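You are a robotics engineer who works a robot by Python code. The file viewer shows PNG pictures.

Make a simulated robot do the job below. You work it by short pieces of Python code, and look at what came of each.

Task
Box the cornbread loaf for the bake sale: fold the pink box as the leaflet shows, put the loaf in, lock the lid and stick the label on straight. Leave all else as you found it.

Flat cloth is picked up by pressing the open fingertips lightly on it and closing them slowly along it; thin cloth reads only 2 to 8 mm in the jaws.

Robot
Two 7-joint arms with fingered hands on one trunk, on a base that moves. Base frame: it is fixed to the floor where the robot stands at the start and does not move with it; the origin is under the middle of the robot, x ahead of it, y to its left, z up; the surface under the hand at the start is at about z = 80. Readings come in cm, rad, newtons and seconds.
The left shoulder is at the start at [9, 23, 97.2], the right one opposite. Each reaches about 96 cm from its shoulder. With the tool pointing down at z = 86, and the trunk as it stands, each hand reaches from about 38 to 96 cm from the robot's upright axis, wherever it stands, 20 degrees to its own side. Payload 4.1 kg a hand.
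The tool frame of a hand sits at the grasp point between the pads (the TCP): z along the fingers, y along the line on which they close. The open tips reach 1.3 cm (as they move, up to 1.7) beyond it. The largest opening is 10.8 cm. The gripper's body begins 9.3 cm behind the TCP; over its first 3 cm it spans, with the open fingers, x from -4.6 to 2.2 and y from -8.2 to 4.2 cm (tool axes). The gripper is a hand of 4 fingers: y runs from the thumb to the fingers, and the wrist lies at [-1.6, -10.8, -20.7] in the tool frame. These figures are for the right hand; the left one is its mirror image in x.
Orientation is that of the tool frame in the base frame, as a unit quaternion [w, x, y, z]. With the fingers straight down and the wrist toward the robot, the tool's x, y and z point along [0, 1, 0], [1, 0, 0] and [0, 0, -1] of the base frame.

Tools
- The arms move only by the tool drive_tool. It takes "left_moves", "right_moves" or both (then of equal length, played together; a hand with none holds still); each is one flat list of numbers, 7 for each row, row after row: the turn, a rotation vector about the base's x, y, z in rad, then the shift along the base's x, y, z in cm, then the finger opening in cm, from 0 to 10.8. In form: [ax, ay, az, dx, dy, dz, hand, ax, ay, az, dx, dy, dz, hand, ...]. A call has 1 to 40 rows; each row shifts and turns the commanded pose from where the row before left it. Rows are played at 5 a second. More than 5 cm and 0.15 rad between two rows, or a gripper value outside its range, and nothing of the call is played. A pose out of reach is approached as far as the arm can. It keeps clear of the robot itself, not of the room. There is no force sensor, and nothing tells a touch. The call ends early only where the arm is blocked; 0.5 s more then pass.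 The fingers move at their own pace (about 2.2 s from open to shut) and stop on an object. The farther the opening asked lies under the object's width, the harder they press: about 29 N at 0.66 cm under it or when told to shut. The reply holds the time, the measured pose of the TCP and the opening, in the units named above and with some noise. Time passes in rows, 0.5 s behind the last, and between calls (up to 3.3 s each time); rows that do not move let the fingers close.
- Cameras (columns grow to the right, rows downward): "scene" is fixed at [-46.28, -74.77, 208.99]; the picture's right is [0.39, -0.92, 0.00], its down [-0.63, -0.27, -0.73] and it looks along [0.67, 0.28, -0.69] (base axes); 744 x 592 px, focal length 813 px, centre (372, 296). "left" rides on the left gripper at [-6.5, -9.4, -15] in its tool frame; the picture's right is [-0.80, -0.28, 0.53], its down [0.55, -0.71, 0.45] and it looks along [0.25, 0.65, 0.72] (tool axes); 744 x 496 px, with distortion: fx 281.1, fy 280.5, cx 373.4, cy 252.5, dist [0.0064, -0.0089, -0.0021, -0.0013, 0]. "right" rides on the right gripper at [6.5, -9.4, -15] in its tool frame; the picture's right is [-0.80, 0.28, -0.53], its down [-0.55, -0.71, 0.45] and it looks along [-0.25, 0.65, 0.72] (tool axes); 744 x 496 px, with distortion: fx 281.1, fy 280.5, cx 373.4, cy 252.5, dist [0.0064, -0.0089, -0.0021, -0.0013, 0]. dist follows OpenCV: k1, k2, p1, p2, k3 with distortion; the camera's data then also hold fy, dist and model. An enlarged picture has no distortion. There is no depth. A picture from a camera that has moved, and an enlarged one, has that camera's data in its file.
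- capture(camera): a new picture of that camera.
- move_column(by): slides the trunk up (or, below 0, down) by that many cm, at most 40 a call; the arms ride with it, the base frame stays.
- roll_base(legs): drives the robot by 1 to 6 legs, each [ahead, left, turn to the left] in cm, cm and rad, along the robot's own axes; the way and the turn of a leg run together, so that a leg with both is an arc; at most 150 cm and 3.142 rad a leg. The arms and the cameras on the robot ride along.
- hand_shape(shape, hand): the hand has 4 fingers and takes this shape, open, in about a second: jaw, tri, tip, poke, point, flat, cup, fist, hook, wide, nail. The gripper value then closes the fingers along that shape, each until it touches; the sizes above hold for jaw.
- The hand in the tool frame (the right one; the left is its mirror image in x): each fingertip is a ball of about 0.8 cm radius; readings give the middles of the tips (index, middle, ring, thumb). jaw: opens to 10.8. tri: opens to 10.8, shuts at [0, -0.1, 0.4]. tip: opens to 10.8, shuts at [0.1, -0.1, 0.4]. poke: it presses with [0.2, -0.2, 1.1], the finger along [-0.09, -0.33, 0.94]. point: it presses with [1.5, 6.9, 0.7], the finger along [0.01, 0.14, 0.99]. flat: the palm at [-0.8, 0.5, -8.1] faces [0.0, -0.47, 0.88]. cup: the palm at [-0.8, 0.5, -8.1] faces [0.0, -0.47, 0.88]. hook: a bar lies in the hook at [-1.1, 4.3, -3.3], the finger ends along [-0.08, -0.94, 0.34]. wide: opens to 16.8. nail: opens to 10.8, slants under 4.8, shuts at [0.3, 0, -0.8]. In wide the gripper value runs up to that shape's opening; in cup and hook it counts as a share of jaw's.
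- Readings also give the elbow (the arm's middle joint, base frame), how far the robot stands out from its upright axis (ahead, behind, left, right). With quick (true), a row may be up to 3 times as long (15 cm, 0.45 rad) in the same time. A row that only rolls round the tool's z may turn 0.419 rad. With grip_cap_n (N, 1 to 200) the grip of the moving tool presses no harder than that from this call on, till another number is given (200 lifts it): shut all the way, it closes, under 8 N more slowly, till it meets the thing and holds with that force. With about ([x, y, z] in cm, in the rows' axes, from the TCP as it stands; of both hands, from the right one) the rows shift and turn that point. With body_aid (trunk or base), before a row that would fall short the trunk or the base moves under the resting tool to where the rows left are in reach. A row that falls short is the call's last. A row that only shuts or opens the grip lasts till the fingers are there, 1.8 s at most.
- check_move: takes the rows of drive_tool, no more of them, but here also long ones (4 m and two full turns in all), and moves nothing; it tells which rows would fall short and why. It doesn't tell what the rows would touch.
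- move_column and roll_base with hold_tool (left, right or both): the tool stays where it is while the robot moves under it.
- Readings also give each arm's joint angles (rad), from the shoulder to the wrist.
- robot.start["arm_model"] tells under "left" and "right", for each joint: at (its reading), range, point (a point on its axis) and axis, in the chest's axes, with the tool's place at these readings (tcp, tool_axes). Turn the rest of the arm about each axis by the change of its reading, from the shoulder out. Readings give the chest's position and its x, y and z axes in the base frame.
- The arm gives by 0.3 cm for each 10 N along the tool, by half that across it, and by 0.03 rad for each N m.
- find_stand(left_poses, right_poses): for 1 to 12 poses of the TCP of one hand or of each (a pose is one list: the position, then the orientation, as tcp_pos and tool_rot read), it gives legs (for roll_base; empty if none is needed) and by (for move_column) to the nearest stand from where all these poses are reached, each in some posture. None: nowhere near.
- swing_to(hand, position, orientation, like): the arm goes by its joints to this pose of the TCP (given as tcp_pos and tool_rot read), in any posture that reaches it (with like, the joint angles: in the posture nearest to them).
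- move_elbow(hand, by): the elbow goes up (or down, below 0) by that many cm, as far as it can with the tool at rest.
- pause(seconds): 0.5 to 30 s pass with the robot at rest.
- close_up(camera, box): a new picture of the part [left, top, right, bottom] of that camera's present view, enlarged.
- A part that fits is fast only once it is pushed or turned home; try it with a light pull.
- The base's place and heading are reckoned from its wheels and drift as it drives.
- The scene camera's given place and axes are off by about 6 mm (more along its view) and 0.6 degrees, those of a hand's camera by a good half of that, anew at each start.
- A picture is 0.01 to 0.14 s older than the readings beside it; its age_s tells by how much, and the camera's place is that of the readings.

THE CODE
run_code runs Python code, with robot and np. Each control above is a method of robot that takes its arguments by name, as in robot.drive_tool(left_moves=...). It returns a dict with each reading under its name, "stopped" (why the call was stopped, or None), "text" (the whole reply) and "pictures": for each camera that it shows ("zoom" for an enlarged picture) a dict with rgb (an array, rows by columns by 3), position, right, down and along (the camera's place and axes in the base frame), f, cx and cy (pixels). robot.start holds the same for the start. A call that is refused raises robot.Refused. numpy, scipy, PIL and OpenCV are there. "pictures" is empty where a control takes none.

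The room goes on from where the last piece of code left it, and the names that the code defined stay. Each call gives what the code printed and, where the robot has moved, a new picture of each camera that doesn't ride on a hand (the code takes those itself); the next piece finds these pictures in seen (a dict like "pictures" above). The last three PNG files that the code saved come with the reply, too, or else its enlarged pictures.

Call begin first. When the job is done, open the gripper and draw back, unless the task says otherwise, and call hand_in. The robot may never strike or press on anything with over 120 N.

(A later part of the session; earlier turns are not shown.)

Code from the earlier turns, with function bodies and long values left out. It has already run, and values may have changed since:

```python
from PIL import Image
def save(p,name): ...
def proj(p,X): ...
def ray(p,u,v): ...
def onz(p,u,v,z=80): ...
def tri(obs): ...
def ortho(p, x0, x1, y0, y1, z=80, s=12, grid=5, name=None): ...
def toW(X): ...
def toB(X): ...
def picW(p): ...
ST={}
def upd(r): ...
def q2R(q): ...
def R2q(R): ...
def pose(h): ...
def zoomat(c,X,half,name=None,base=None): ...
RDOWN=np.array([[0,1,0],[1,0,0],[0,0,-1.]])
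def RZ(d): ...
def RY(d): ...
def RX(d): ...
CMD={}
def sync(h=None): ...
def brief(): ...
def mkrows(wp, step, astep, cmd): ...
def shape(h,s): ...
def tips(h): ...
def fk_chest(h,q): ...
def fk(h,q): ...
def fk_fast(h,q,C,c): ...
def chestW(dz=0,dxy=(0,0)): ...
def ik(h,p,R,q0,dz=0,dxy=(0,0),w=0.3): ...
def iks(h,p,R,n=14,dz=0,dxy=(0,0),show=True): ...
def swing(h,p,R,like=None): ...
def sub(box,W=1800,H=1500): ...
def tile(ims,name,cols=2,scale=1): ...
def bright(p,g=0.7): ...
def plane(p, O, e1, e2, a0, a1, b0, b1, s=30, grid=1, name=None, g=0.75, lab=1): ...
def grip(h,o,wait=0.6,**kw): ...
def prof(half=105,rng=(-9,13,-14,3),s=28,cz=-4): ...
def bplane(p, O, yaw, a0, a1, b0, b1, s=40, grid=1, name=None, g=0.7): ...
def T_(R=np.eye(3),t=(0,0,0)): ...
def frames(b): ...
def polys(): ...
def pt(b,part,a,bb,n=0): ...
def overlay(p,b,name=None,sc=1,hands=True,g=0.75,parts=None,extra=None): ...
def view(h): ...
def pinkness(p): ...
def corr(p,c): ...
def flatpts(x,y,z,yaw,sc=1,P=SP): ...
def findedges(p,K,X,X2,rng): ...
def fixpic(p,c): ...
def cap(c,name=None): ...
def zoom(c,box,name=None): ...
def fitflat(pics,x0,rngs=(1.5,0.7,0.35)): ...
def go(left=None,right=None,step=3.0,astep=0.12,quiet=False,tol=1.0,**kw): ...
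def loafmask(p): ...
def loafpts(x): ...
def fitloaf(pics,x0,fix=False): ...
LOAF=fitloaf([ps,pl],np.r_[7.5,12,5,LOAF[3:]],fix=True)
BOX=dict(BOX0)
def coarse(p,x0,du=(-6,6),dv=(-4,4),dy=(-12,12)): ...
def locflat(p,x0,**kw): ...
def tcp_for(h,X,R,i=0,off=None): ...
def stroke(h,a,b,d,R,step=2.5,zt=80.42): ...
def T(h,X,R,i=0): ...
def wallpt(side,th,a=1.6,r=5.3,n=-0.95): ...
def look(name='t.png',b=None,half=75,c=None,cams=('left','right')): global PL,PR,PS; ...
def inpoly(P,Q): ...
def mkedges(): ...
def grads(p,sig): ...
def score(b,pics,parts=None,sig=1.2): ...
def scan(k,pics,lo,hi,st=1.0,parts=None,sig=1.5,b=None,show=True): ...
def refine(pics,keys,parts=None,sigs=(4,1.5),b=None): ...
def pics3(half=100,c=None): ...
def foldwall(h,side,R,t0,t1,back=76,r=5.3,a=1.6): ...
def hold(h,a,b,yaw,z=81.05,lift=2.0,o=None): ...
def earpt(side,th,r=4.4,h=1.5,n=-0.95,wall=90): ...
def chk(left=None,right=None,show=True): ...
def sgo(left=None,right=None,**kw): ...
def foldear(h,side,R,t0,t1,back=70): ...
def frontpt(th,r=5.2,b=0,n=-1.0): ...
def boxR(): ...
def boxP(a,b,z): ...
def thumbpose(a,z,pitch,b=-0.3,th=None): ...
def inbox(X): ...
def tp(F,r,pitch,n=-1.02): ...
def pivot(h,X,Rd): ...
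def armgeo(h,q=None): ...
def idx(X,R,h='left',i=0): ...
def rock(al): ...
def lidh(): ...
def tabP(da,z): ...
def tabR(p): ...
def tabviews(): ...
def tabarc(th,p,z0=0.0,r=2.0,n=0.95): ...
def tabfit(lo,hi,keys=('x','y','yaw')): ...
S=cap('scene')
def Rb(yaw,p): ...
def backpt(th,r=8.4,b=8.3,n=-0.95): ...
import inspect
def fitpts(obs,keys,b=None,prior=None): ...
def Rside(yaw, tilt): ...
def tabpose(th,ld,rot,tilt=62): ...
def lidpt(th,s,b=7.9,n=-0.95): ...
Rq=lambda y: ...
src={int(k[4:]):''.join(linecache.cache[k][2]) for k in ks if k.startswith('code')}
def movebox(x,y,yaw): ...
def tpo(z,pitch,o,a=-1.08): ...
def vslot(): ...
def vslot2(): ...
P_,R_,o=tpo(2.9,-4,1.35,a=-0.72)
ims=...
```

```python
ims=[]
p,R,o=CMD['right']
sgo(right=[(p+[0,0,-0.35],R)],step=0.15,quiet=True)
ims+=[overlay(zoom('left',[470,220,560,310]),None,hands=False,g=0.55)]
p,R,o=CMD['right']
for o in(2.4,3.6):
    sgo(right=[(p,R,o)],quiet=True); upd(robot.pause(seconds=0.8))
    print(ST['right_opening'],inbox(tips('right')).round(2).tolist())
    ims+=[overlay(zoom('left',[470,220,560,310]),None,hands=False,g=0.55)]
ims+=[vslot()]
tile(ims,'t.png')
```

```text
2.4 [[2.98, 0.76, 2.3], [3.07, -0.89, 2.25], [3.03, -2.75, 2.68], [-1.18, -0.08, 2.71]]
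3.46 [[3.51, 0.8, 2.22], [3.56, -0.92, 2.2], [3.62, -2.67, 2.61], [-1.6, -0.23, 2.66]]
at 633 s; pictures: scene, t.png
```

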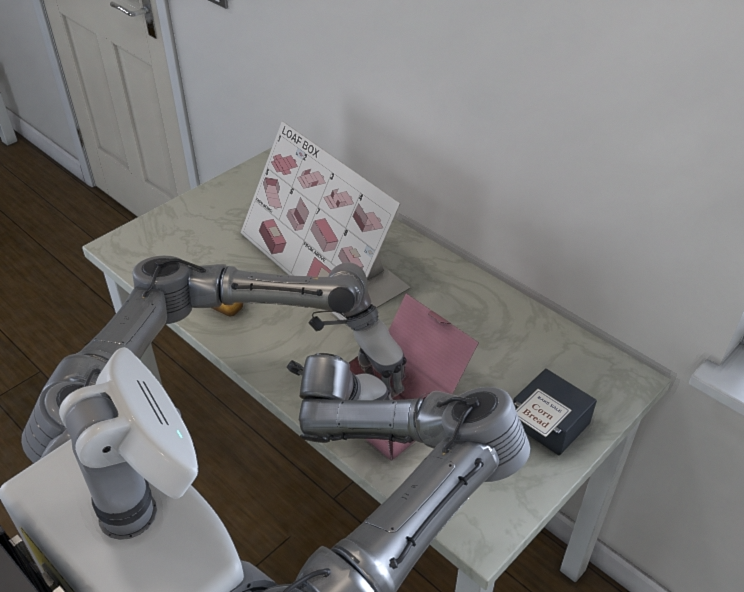

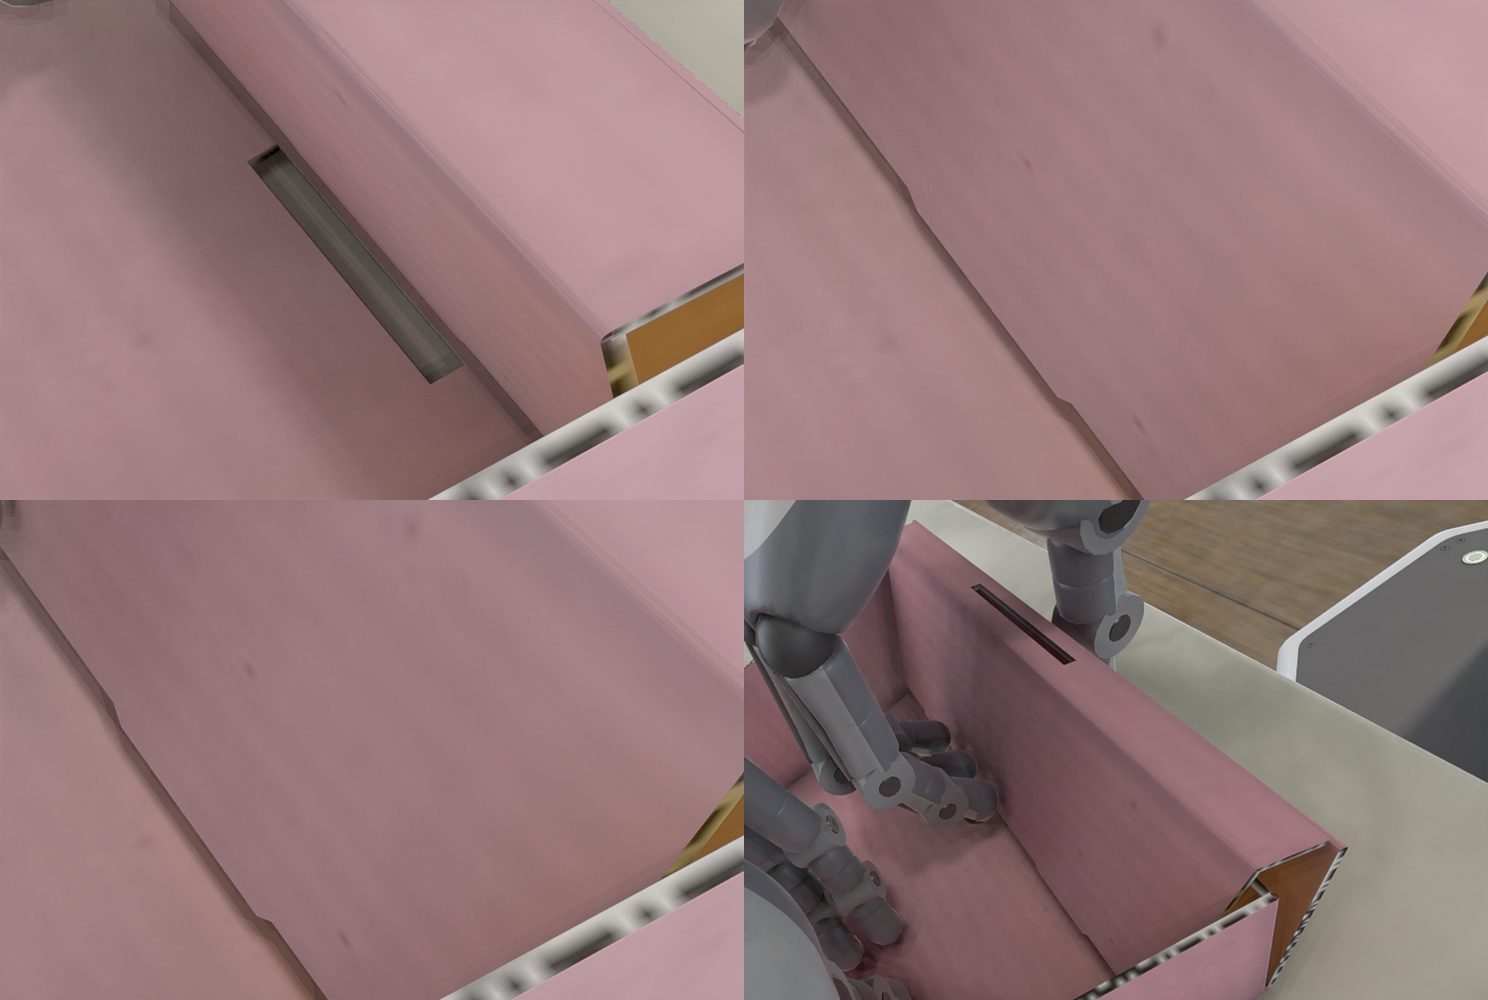

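```python
sgo(right=[tpo(3.2,8,4.2),tpo(3.7,14,4.6),tpo(4.6,20,4.6),tpo(5.7,30,4.6,a=-1.3),tpo(5.8,35,4.6,a=-4.3)],step=0.6,astep=0.06,quiet=True)
p,R,o=CMD['right']
sgo(right=[(p+[-3,0,4.5],R)],quiet=True)
shape('right','tri'); grip('right',4.6,wait=1.2,grip_cap_n=10)
P=pics3(110,np.array([10,-3,86]))
b8=dict(BOX); b8.update(F=75,rim=68,inn=72)
refine(P,['x','y','yaw'],b=b8,parts=['floor','L','R','B','lid'],sigs=(2,1.2))
BOX.update(x=b8['x'],y=b8['y'],yaw=b8['yaw'])
w=tpo(5.8,35,4.6,a=-4.3)
sgo(right=[w],step=1.5,quiet=True)
sgo(right=[tpo(5.7,32,4.6,a=-2.5),tpo(5.6,29,4.6,a=-1.0)],step=0.5,astep=0.05,quiet=True)
sgo(right=[tpo(4.8,20,4.6,a=-0.95),tpo(4.1,14,4.6,a=-0.9)],step=0.4,astep=0.05)
print(inbox(tips('right')).round(2).tolist())
P=pics3(70,np.array([8,-3,86]))
tile([overlay(p,None) for p in P]+[overlay(zoom('left',[330,0,630,240]),None,hands=False)],'t.png')
```

```text
right tri 10.47 [[1.01, 6.16, 0.44], [-0.86, 6.07, 0.46], [-2.75, -0.78, -5.51], [-0.66, -6.09, 0.22]]
right open 4.66 [[0.94, 3.04, 0.41], [-0.87, 3.1, 0.34], [-2.72, -0.8, -5.86], [-0.29, -3.12, 0.28]]
{'x': 6.37, 'y': -2.34, 'yaw': -2.17}
left tcp [16.15  0.85 81.51] err [0.05 0.03 0.31] rot err [ 0.  0. -0.] open 1.25 tri q [ 1.11  0.88 -1.08  1.59  1.84 -1.08 -0.84] elb [-10.  32. 107.]
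right tcp [ 8.51 -2.55 85.31] err [ 0.11 -0.18  0.05] rot err [0.1 0.  0. ] open 4.58 tri q [ 1.72  0.32 -1.9   2.    0.67 -1.49  2.34] elb [ -2. -33. 119.]
[[5.19, 0.81, 5.5], [5.23, -1.0, 5.58], [-0.05, -2.86, 10.65], [-0.85, -0.44, 4.13]]
at 646 s; pictures: scene, t.png
```

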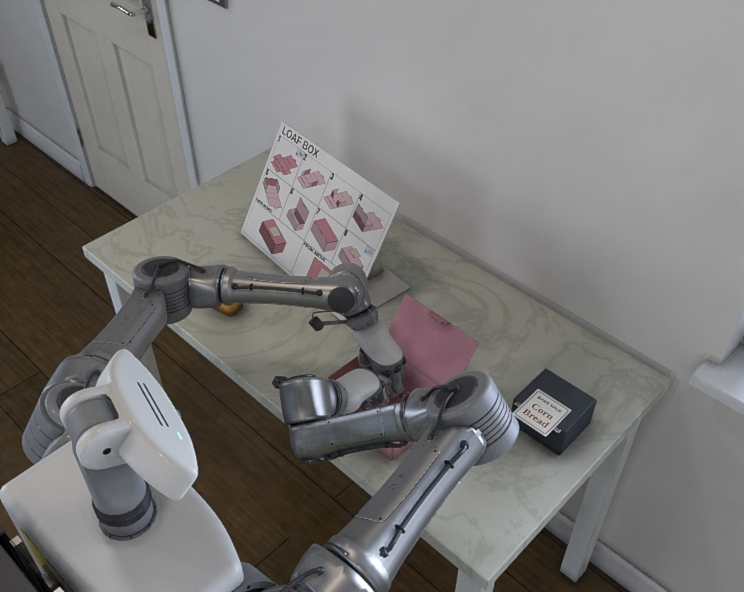

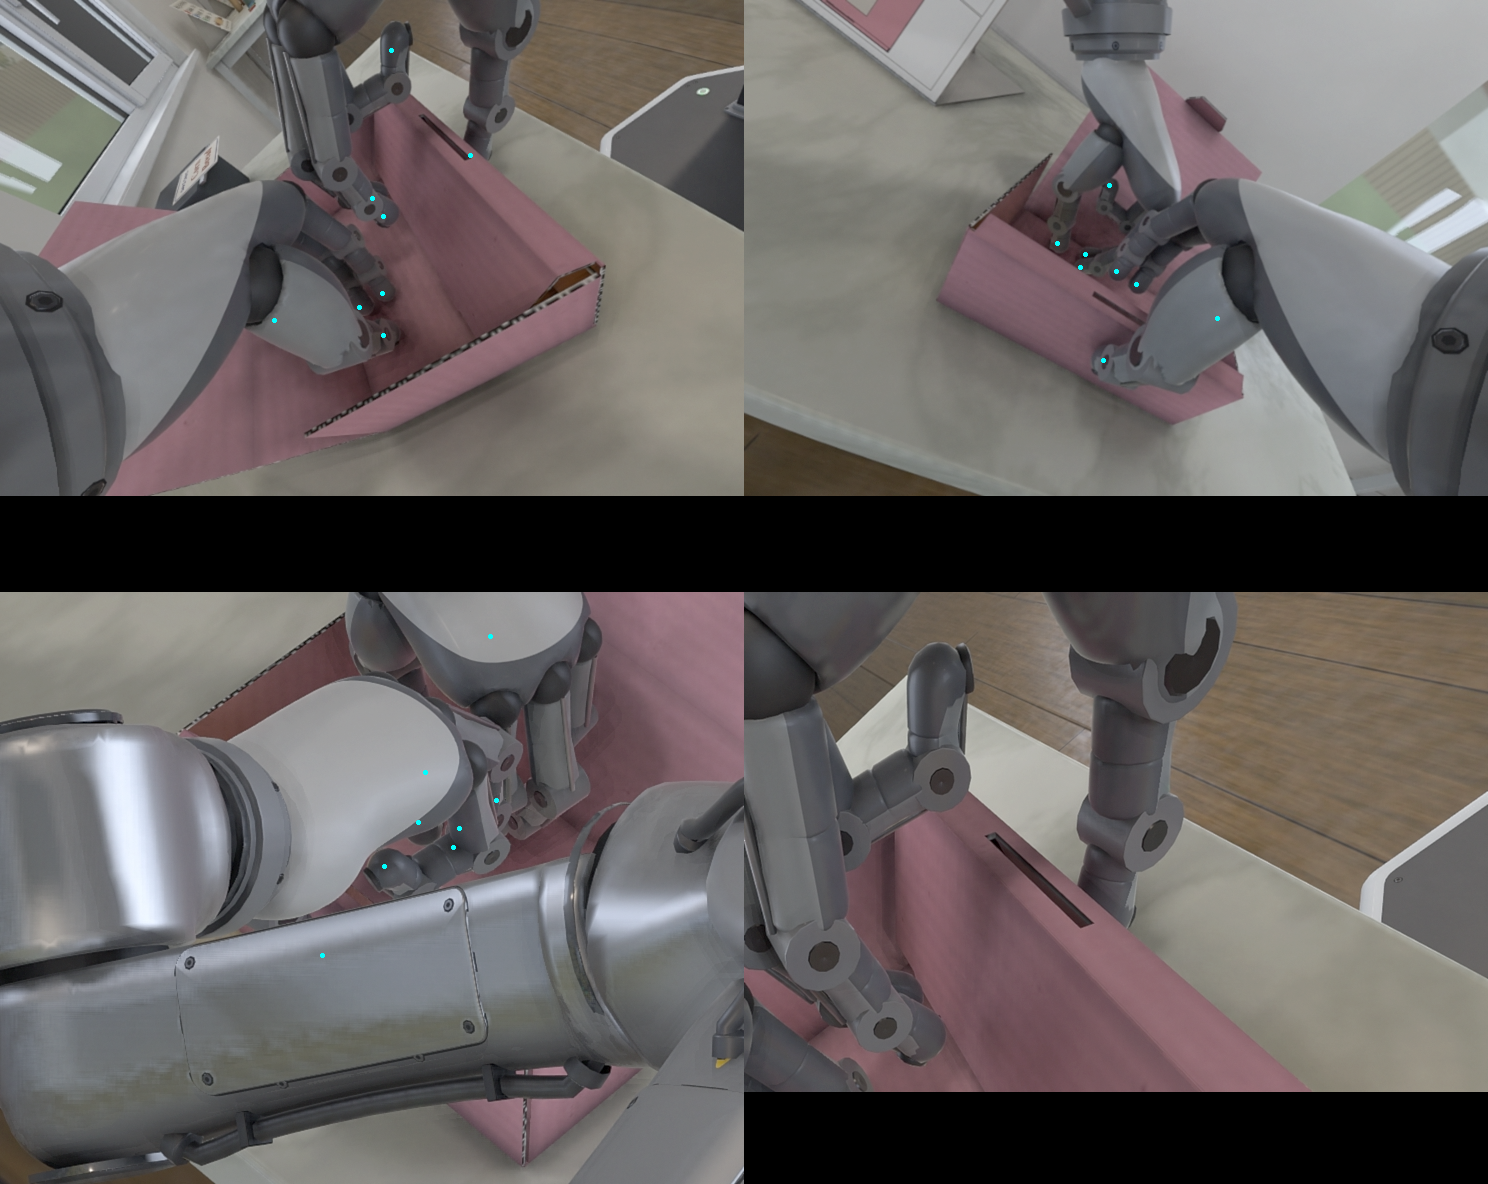

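```python
pl=P[0]; p,R=pose('right')
def ontool(pic,uv,x):
    d=ray(pic,uv); 
    d=np.array(d[-1] if isinstance(d,tuple) else d).ravel(); o=pic['position']
    n=R[:,0]; t=((p+x*n-o)@n)/(d@n); return (o+t*d-p)@R
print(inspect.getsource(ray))
for nm,uv in(('tip',(391,50)),('DIP',(398,89)),('PIP',(356,116))):
    print(nm,ontool(pl,uv,-2.72 if nm=='tip' else -2.0).round(2))
```

```text
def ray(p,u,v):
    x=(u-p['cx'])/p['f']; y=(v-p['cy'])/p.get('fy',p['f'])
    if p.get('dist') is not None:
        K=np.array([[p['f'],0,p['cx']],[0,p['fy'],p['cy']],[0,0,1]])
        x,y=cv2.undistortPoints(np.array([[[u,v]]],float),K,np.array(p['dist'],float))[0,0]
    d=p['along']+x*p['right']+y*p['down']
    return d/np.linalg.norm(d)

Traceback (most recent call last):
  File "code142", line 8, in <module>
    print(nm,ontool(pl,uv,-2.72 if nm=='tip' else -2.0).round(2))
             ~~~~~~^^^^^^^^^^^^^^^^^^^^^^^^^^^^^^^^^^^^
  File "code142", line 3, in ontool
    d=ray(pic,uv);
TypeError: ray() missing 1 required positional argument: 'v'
at 646 s; pictures: none, as the robot has not moved
```

```python
def ontool(pic,uv,x):
    d=ray(pic,*uv); o=pic['position']
    n=R[:,0]; t=((p+x*n-o)@n)/(d@n); return (o+t*d-p)@R
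for nm,uv in(('tip',(391,50)),('DIP',(398,89)),('PIP',(356,116))):
    print(nm,ontool(pl,uv,-2.72 if nm=='tip' else -2.0).round(2))
```

```text
tip [-2.72 -0.77 -5.89]
DIP [-2.   -0.43 -4.39]
PIP [-2.    2.07 -4.16]
at 646 s; pictures: none, as the robot has not moved
```

```python
def vs(): return overlay(zoom('left',[465,215,565,315]),None,hands=False,g=0.55)
def rep(): print(ST['right_opening'],'err',(pose('right')[0]-CMD['right'][0]).round(2),inbox(tips('right')).round(2).tolist())
ims=[]
for z,pi,o,a_ in((3.8,9,3.9,-1.0),(3.6,5,3.2,-1.05),(3.5,2,2.6,-1.05),(3.4,0,2.0,-1.05)):
    sgo(right=[tpo(z,pi,o,a=a_)],step=2,astep=0.12,quiet=True); upd(robot.pause(seconds=0.5)); rep()
ims+=[vslot(),vs()]
sgo(right=[tpo(2.8,0,2.0,a=-1.0)],step=0.2,quiet=True); rep()
ims+=[vslot(),vs()]
tile(ims,'t.png')
```

```text
3.79 err [0.11 0.02 0.06] [[4.51, 1.1, 4.46], [4.48, -0.84, 4.54], [0.06, -2.58, 10.32], [-1.18, -0.17, 3.8]]
2.79 err [ 0.06 -0.12 -0.01] [[3.37, 0.77, 3.83], [3.5, -0.98, 3.92], [0.09, -2.75, 10.79], [-0.81, -0.07, 3.59]]
2.2 err [0.04 0.   0.03] [[2.91, 0.94, 3.4], [2.83, -0.92, 3.62], [0.13, -2.62, 10.16], [-0.91, -0.05, 3.47]]
1.65 err [-0.04 -0.11 -0.06] [[2.16, 0.79, 3.25], [2.27, -0.94, 3.25], [0.05, -2.83, 10.29], [-1.01, -0.05, 3.29]]
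1.79 err [-0.01 -0.14  0.25] [[2.25, 0.76, 2.96], [2.36, -0.97, 2.96], [0.07, -2.78, 9.48], [-1.01, -0.23, 3.0]]
at 653 s; pictures: scene, t.png
```

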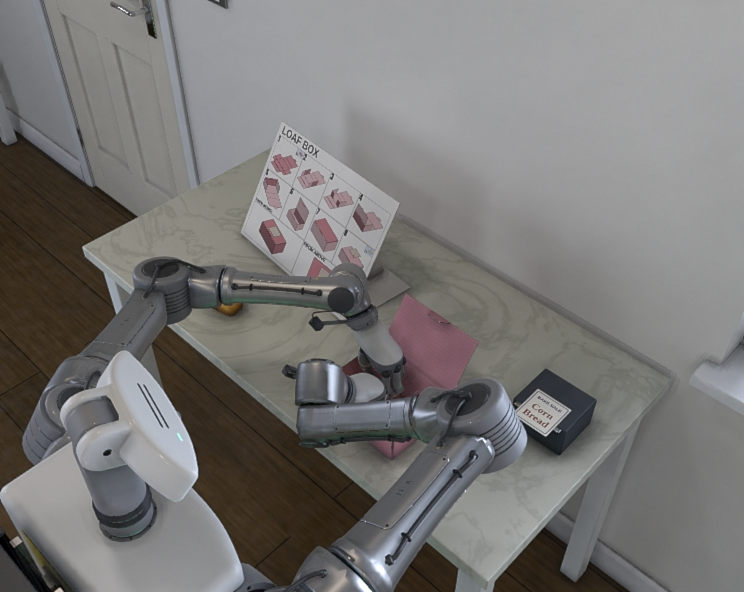

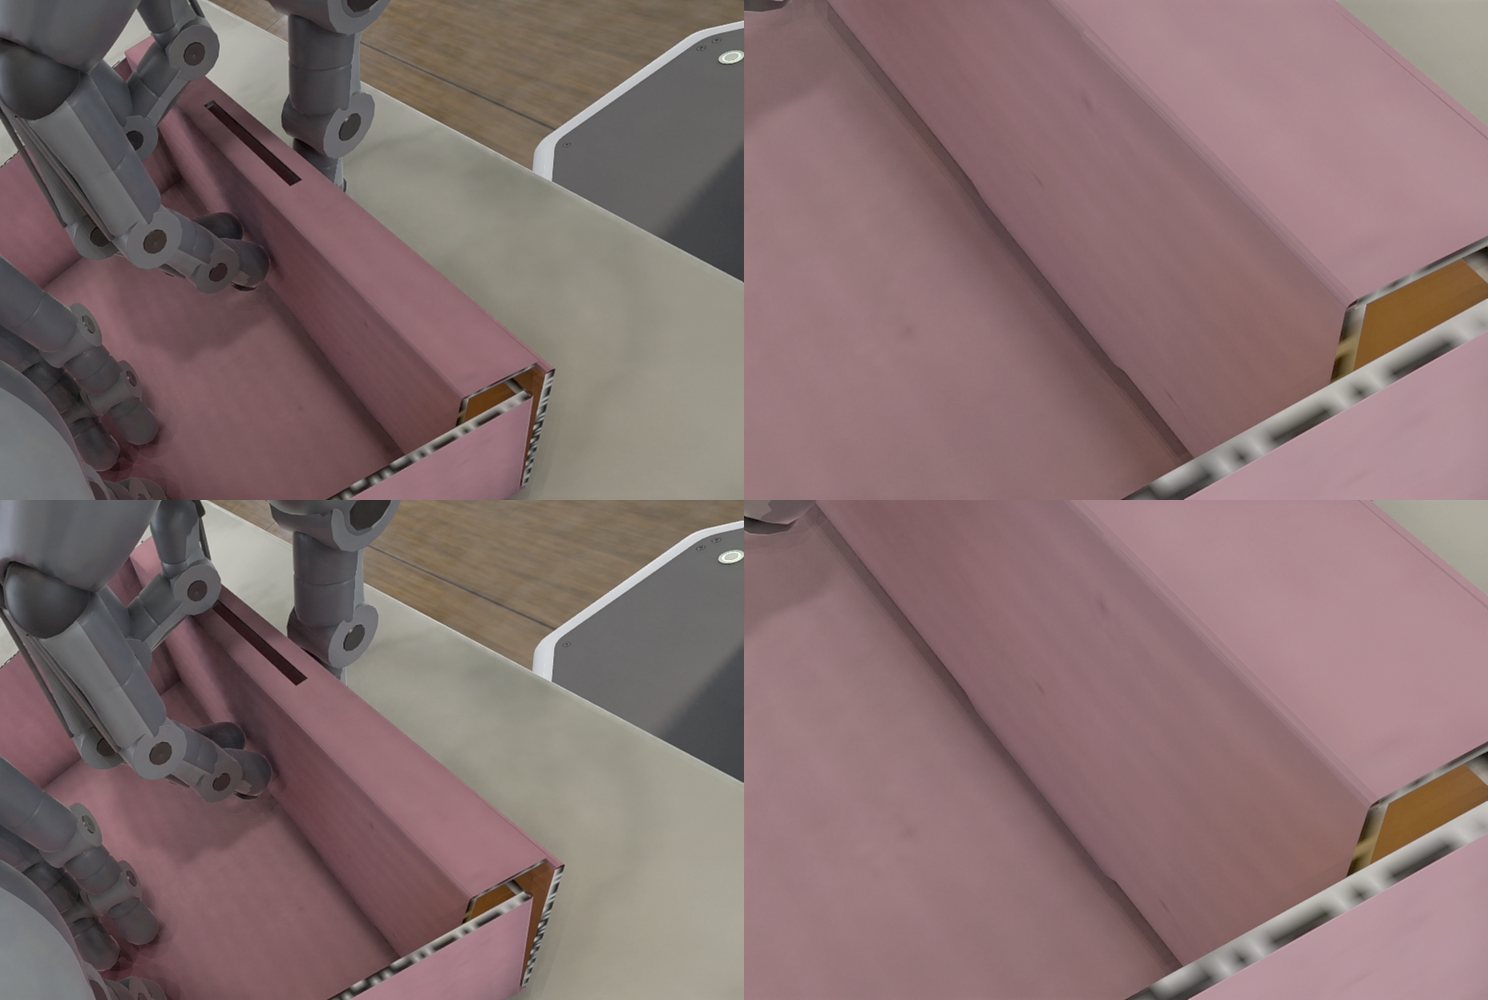

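```python
ims=[]
p,R,o=CMD['right']
for o in(1.6,1.25):
    sgo(right=[(p,R,o)],quiet=True); upd(robot.pause(seconds=0.9)); rep()
    ims+=[vslot(),vs()]
tile(ims,'t.png')
```

```text
1.57 err [-0.03 -0.22  0.24] [[2.03, 0.7, 2.9], [2.17, -1.0, 2.98], [0.21, -2.88, 9.93], [-0.88, -0.12, 3.08]]
1.36 err [-0.05 -0.24  0.22] [[1.99, 0.77, 3.02], [2.02, -1.12, 2.85], [0.23, -2.87, 10.27], [-0.68, -0.17, 3.02]]
at 657 s; pictures: scene, t.png
```

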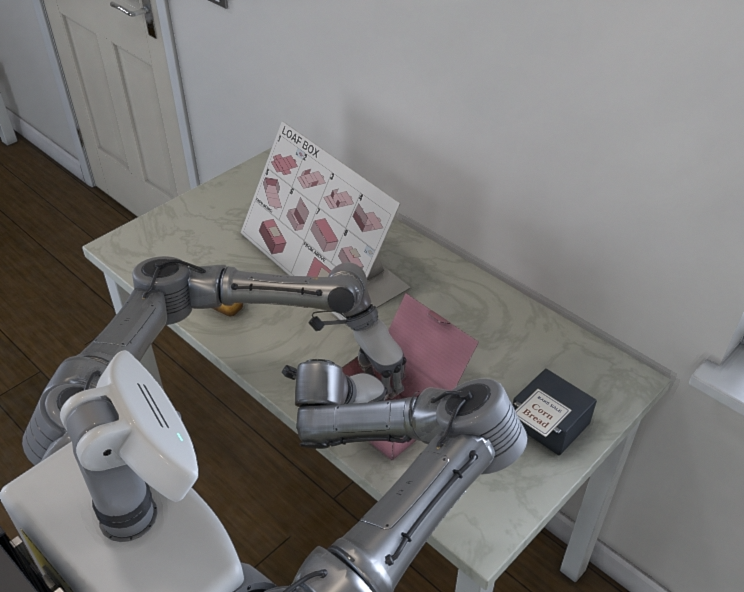

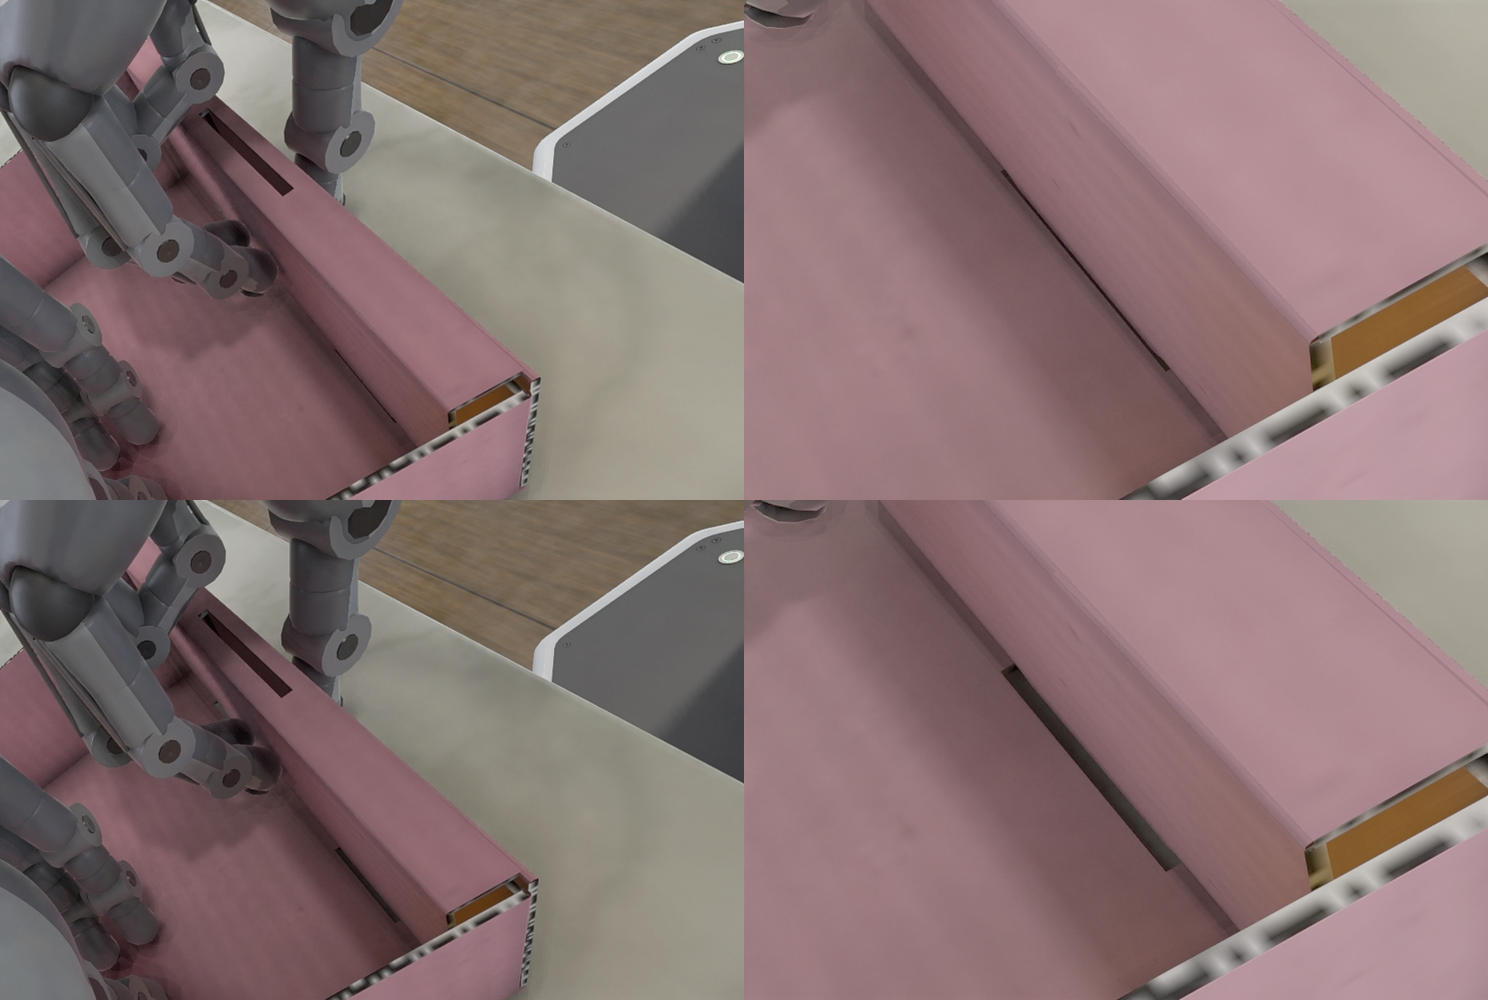

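```python
ims=[]
p,R,o=CMD['right']
sgo(right=[(p+[0,0,-0.1],R)],quiet=True); rep()
sgo(right=[(None,None,2.2),(None,None,3.4),(None,None,3.4)],quiet=True); upd(robot.pause(seconds=0.7)); rep()
ims+=[vslot(),vs()]
sgo(right=[(p+[0,0,0.8],R)],step=0.15,quiet=True); upd(robot.pause(seconds=1.5)); rep()
ims+=[vslot(),vs()]
tile(ims,'t.png')
```

```text
1.33 err [-0.05 -0.22  0.3 ] [[1.93, 0.87, 2.89], [2.06, -1.11, 2.94], [0.11, -2.93, 10.09], [-0.68, -0.15, 3.0]]
3.53 err [ 0.01 -0.22  0.37] [[3.24, 0.92, 2.97], [3.43, -1.08, 2.97], [-0.1, -2.9, 9.2], [-1.74, -0.39, 2.99]]
3.53 err [-0.04 -0.14  0.03] [[3.18, 1.0, 3.52], [3.38, -1.0, 3.5], [0.1, -2.74, 9.94], [-1.79, -0.31, 3.57]]
at 663 s; pictures: scene, t.png
```

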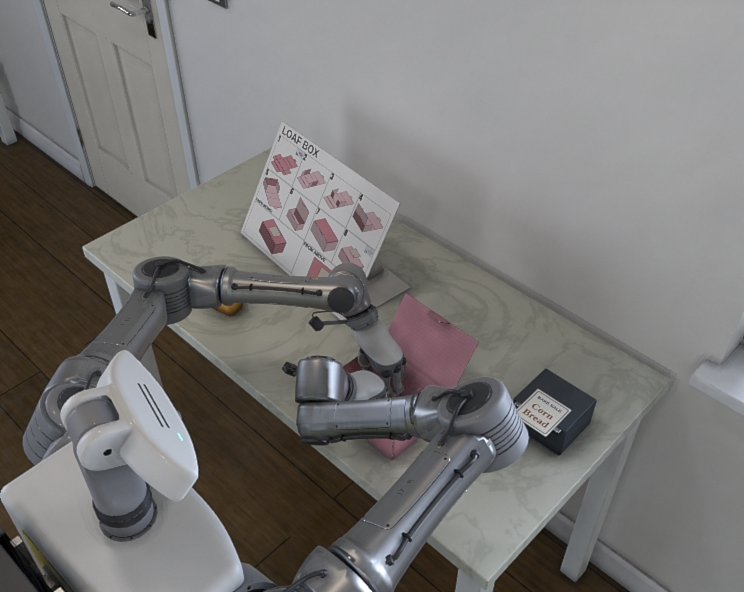

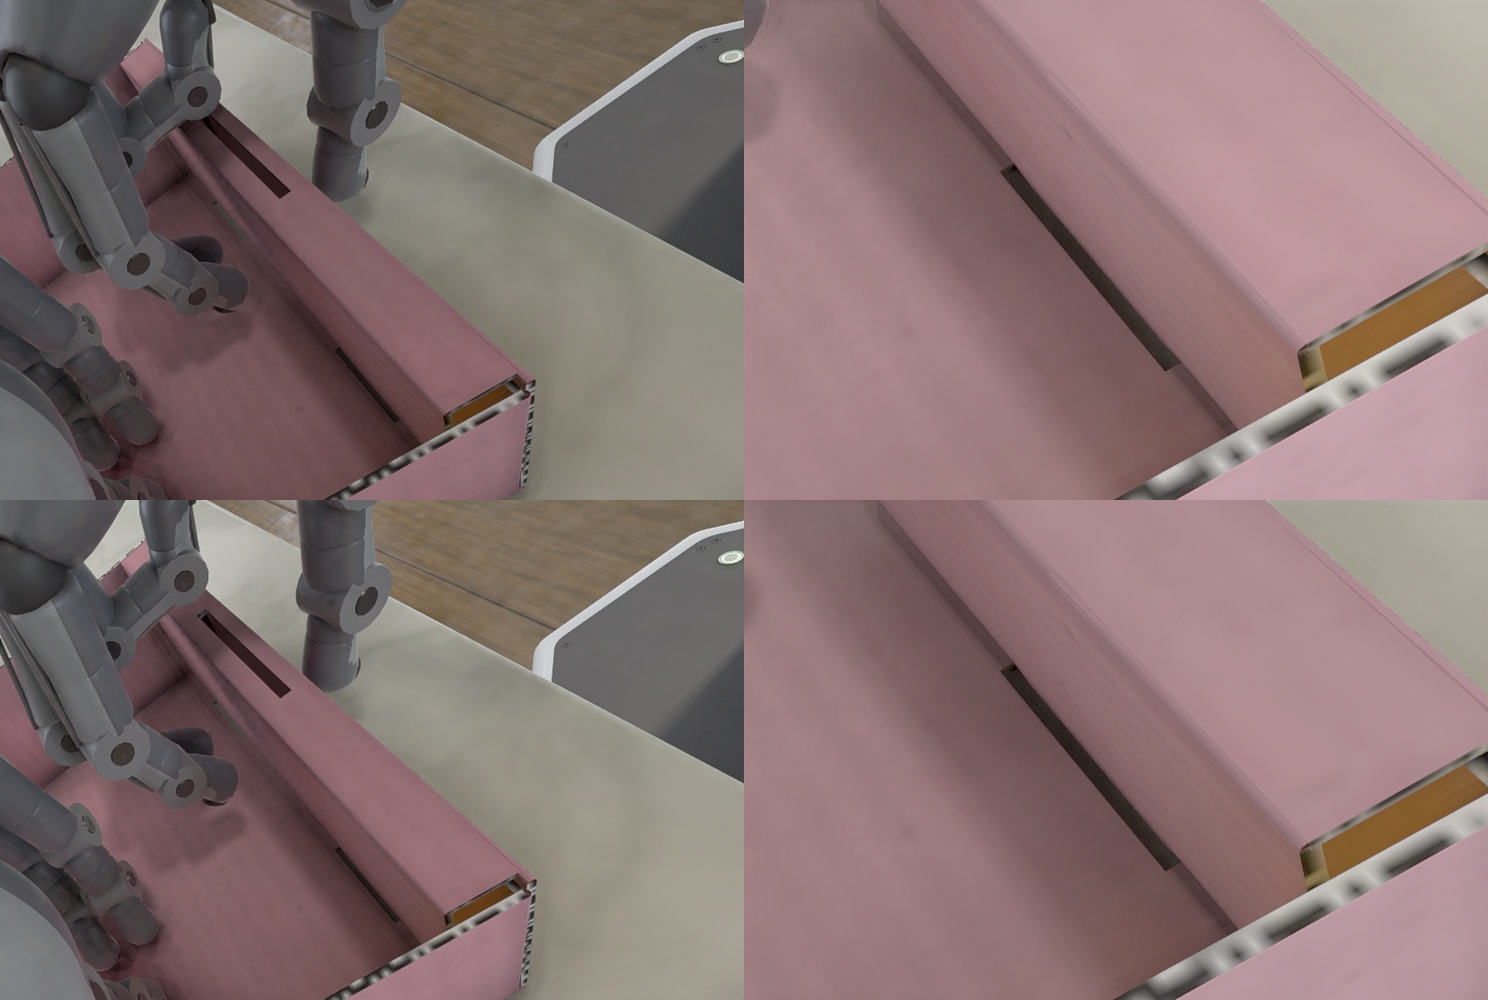

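```python
p,R,o=CMD['right']
sgo(right=[(p+[0,0,6],R),(p+[-1,-6,12],RZ(-3)@RDOWN),(np.array([5,-24,99.]),RZ(-5)@RDOWN)],step=2,quiet=True)
p,R,o=CMD['left']
sgo(left=[(p+[0,0,1.0],R)],step=0.3,quiet=True)
sgo(left=[(p+[-1,1,8],R),(p+[-4,5,15],R)],step=2,quiet=True)
upd(robot.pause(seconds=1.5))
P=pics3(110,np.array([13,-3,86]))
BOX.update(F=90,rim=90,inn=90,L=90,R=90)
refine(P,['x','y','yaw'],parts=['floor','L','R','F','rim','inn'],sigs=(2,1.2)); refine(P,['B','lid','tab'],sigs=(2,1.2))
tile([overlay(p,BOX) for p in P]+[overlay(zoomat('left',boxP(2,0,3),120),None,hands=False)],'t.png')
print(LOAF)
for i in sorted(src):
    if 'fitloaf(' in src[i] and 'def fitloaf' not in src[i]: print('#---',i); print(src[i][:1200])
```

```text
{'x': 6.29, 'y': -2.47, 'yaw': -1.85}
{'B': 51.37, 'lid': 4.07, 'tab': 98.32}
[ 7.43721459 13.4270197   2.86226026 14.28293035  5.4182227   3.94782775
  1.48296574]
#--- 25

grip('left',9.5,wait=0.5)
go(left=[(c+[0,0,92],Rl,9.5),([10,26,100],RZ(0)@RDOWN,9.5)],quiet=True)
ps=zoom('scene',[255,330,375,425]); pl=cap('left'); pr=cap('right')
LOAF=fitloaf([ps,pl],np.r_[7.5,12,5,LOAF[3:]],fix=True)
tile([overlay(p,None,extra=loafpts(LOAF)[::12],hands=False) for p in(ps,pl)],'t.png',2,0.8)
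fitflat([pl],[29.8,-1.5,10])
at 672 s; pictures: scene, t.png
```

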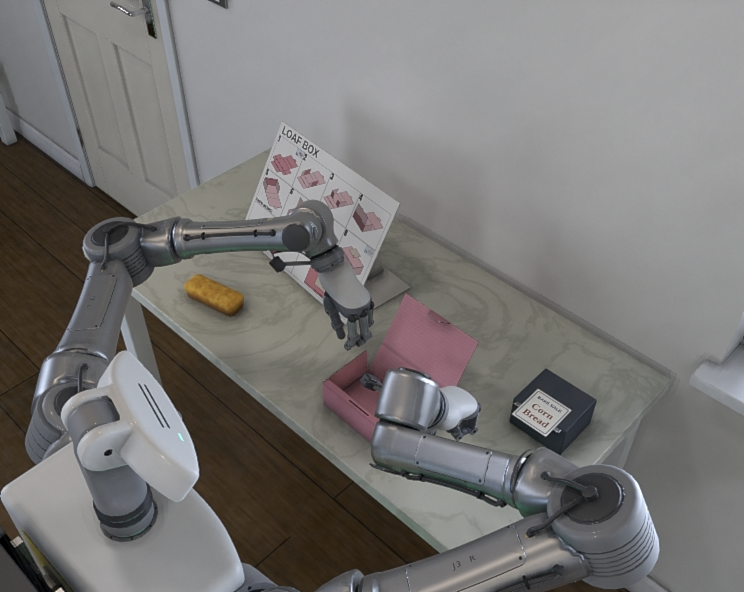

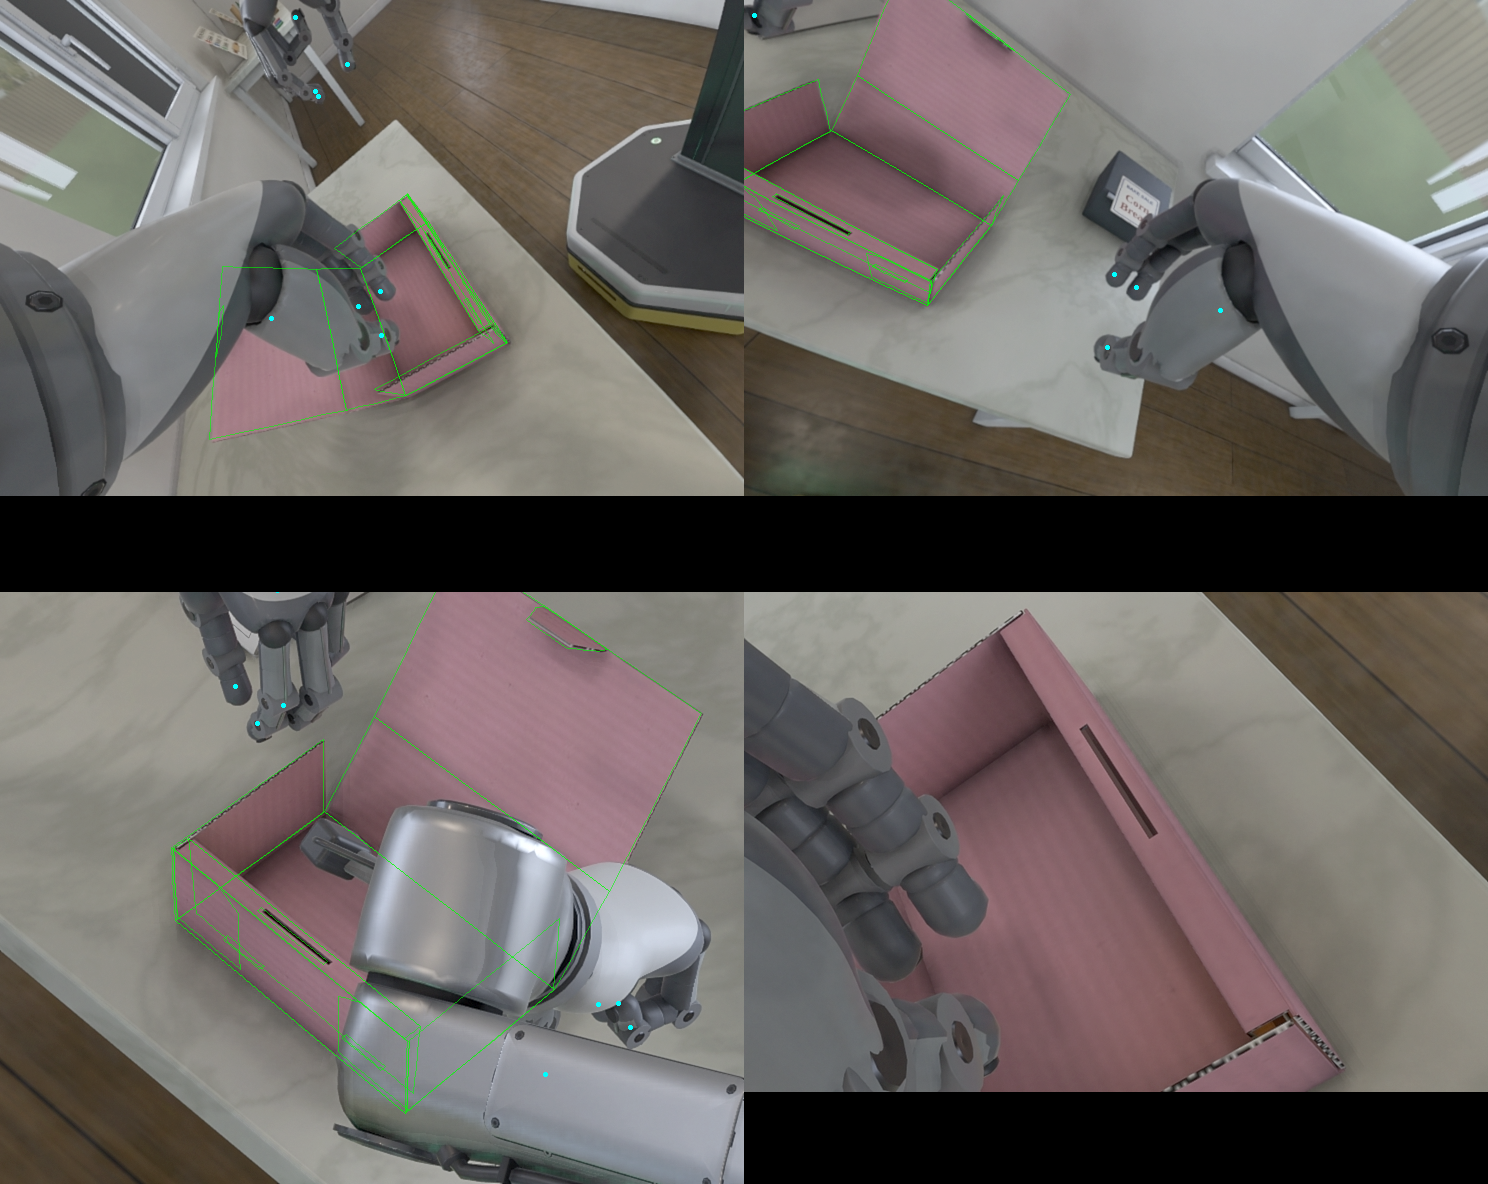

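```python
shape('left','jaw'); grip('left',9.5,wait=0,grip_cap_n=8)
sgo(left=[(np.array([8,22,98.]),RZ(-45)@RDOWN),(np.array([10,40,95.]),RZ(5)@RDOWN),(np.array([10.5,45,91.]),RZ(10)@RDOWN)],step=3,astep=0.12)
ps=zoomat('scene',np.array([11,46,82]),55,base=S); pl=cap('left')
tile([ps,pl],'t.png')
print([loafmask(p).sum() for p in(ps,pl)])
Image.fromarray(np.concatenate([loafmask(ps)[:496],loafmask(pl)],1).astype(np.uint8)*255).save('m.png')
```

```text
left jaw 10.4 [[-0.89, 5.81, 0.48], [0.87, 5.63, 0.47], [2.83, 5.85, 0.15], [0.71, -6.0, 0.19]]
left open 9.44 [[-0.85, 5.5, 0.4], [0.92, 5.49, 0.46], [2.77, 5.58, -0.01], [0.62, -5.52, 0.33]]
left tcp [10.5  45.16 90.77] err [ 0.    0.16 -0.23] rot err [ 0.  -0.2 -0.2] open 9.43 jaw q [ 0.83  1.73 -1.14  1.87  1.17 -0.67  0.84] elb [-34.  47. 121.]
right tcp [  5.09 -24.07  99.  ] err [ 0.09 -0.07  0.  ] rot err [0.1 0.1 0.1] open 3.53 tri q [ 1.84  1.05 -1.74  2.45  1.02 -1.34  1.99] elb [-11. -58. 130.]
[np.int64(58492), np.int64(7681)]
at 679 s; pictures: scene, t.png, m.png
```

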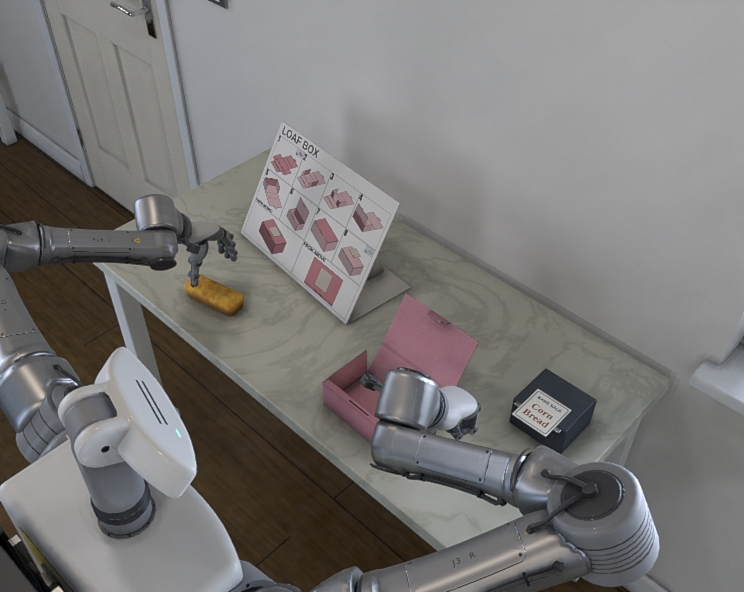

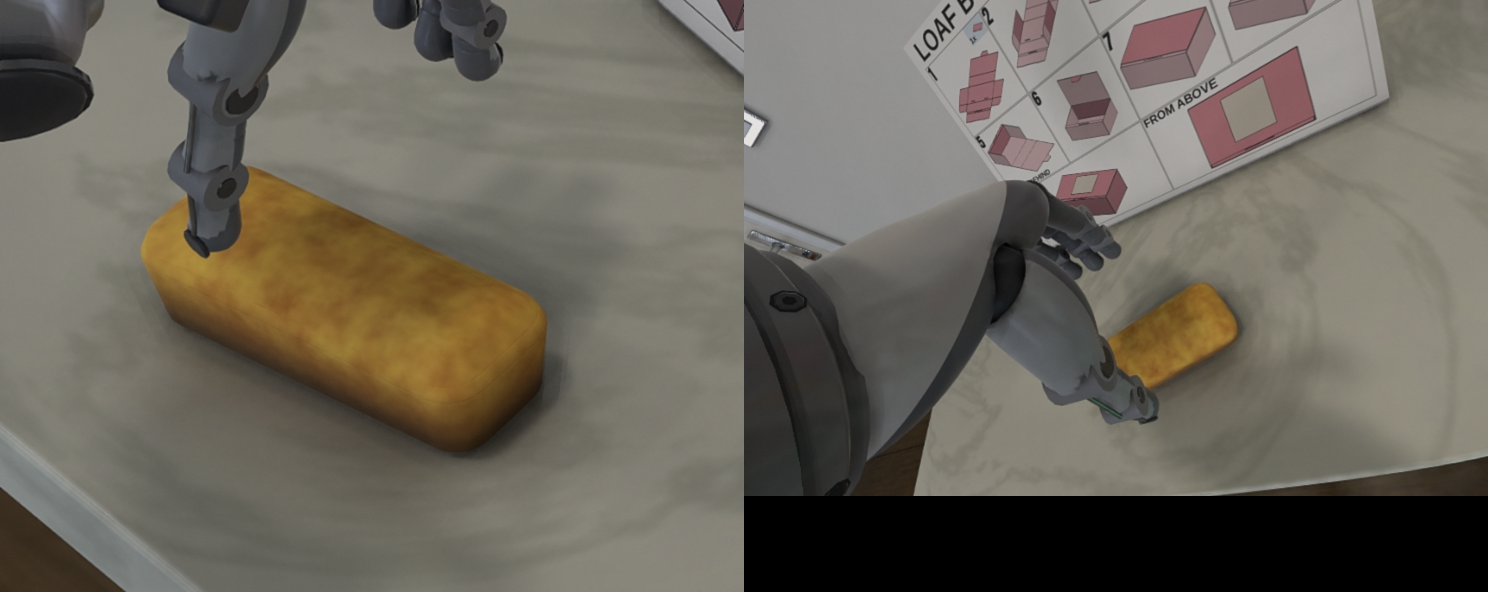

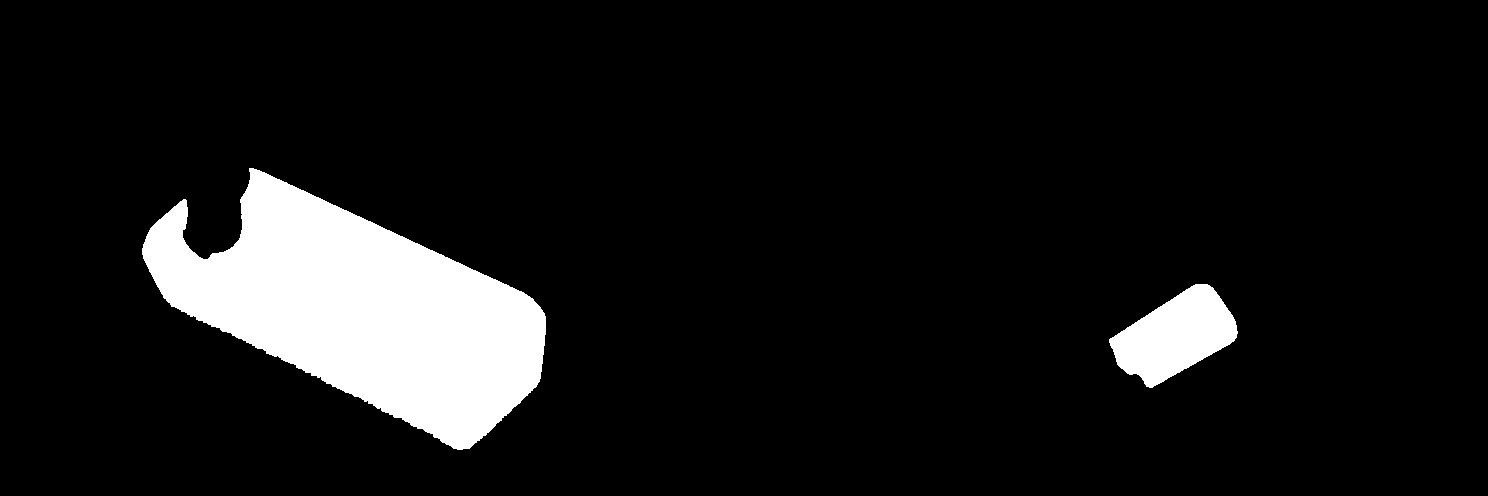

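```python
LOAF=fitloaf([ps],np.r_[11,46,10,LOAF[3:]],fix=True)
Rl=RZ(LOAF[2])@RDOWN
c=np.array([LOAF[0],LOAF[1],0])+Rl@[-0.6,0,0]
sgo(left=[(c+[0,0,87],Rl),(c+[0,0,82.4],Rl)],step=1.5)
ps2=zoomat('scene',np.array([11,46,82]),55,base=S); pl2=cap('left')
tile([overlay(p,None,extra=loafpts(LOAF)[::12]) for p in(ps,pl,ps2,pl2)],'t.png')
```

```text
[10.28 46.49 11.43] 0.125
left tcp [10.6  45.9  82.38] err [ 0.2  -0.01 -0.02] rot err [-0.1  0.2 -0.2] open 9.43 jaw q [ 0.7   1.62 -1.17  1.78  0.97 -0.56  0.97] elb [-32.  48. 117.]
right tcp [  5.2  -23.96  99.  ] err [0.2  0.04 0.  ] rot err [-0.   0.2  0.2] open 3.53 tri q [ 1.84  1.05 -1.74  2.45  1.02 -1.34  1.99] elb [-11. -58. 130.]
at 681 s; pictures: scene, t.png
```

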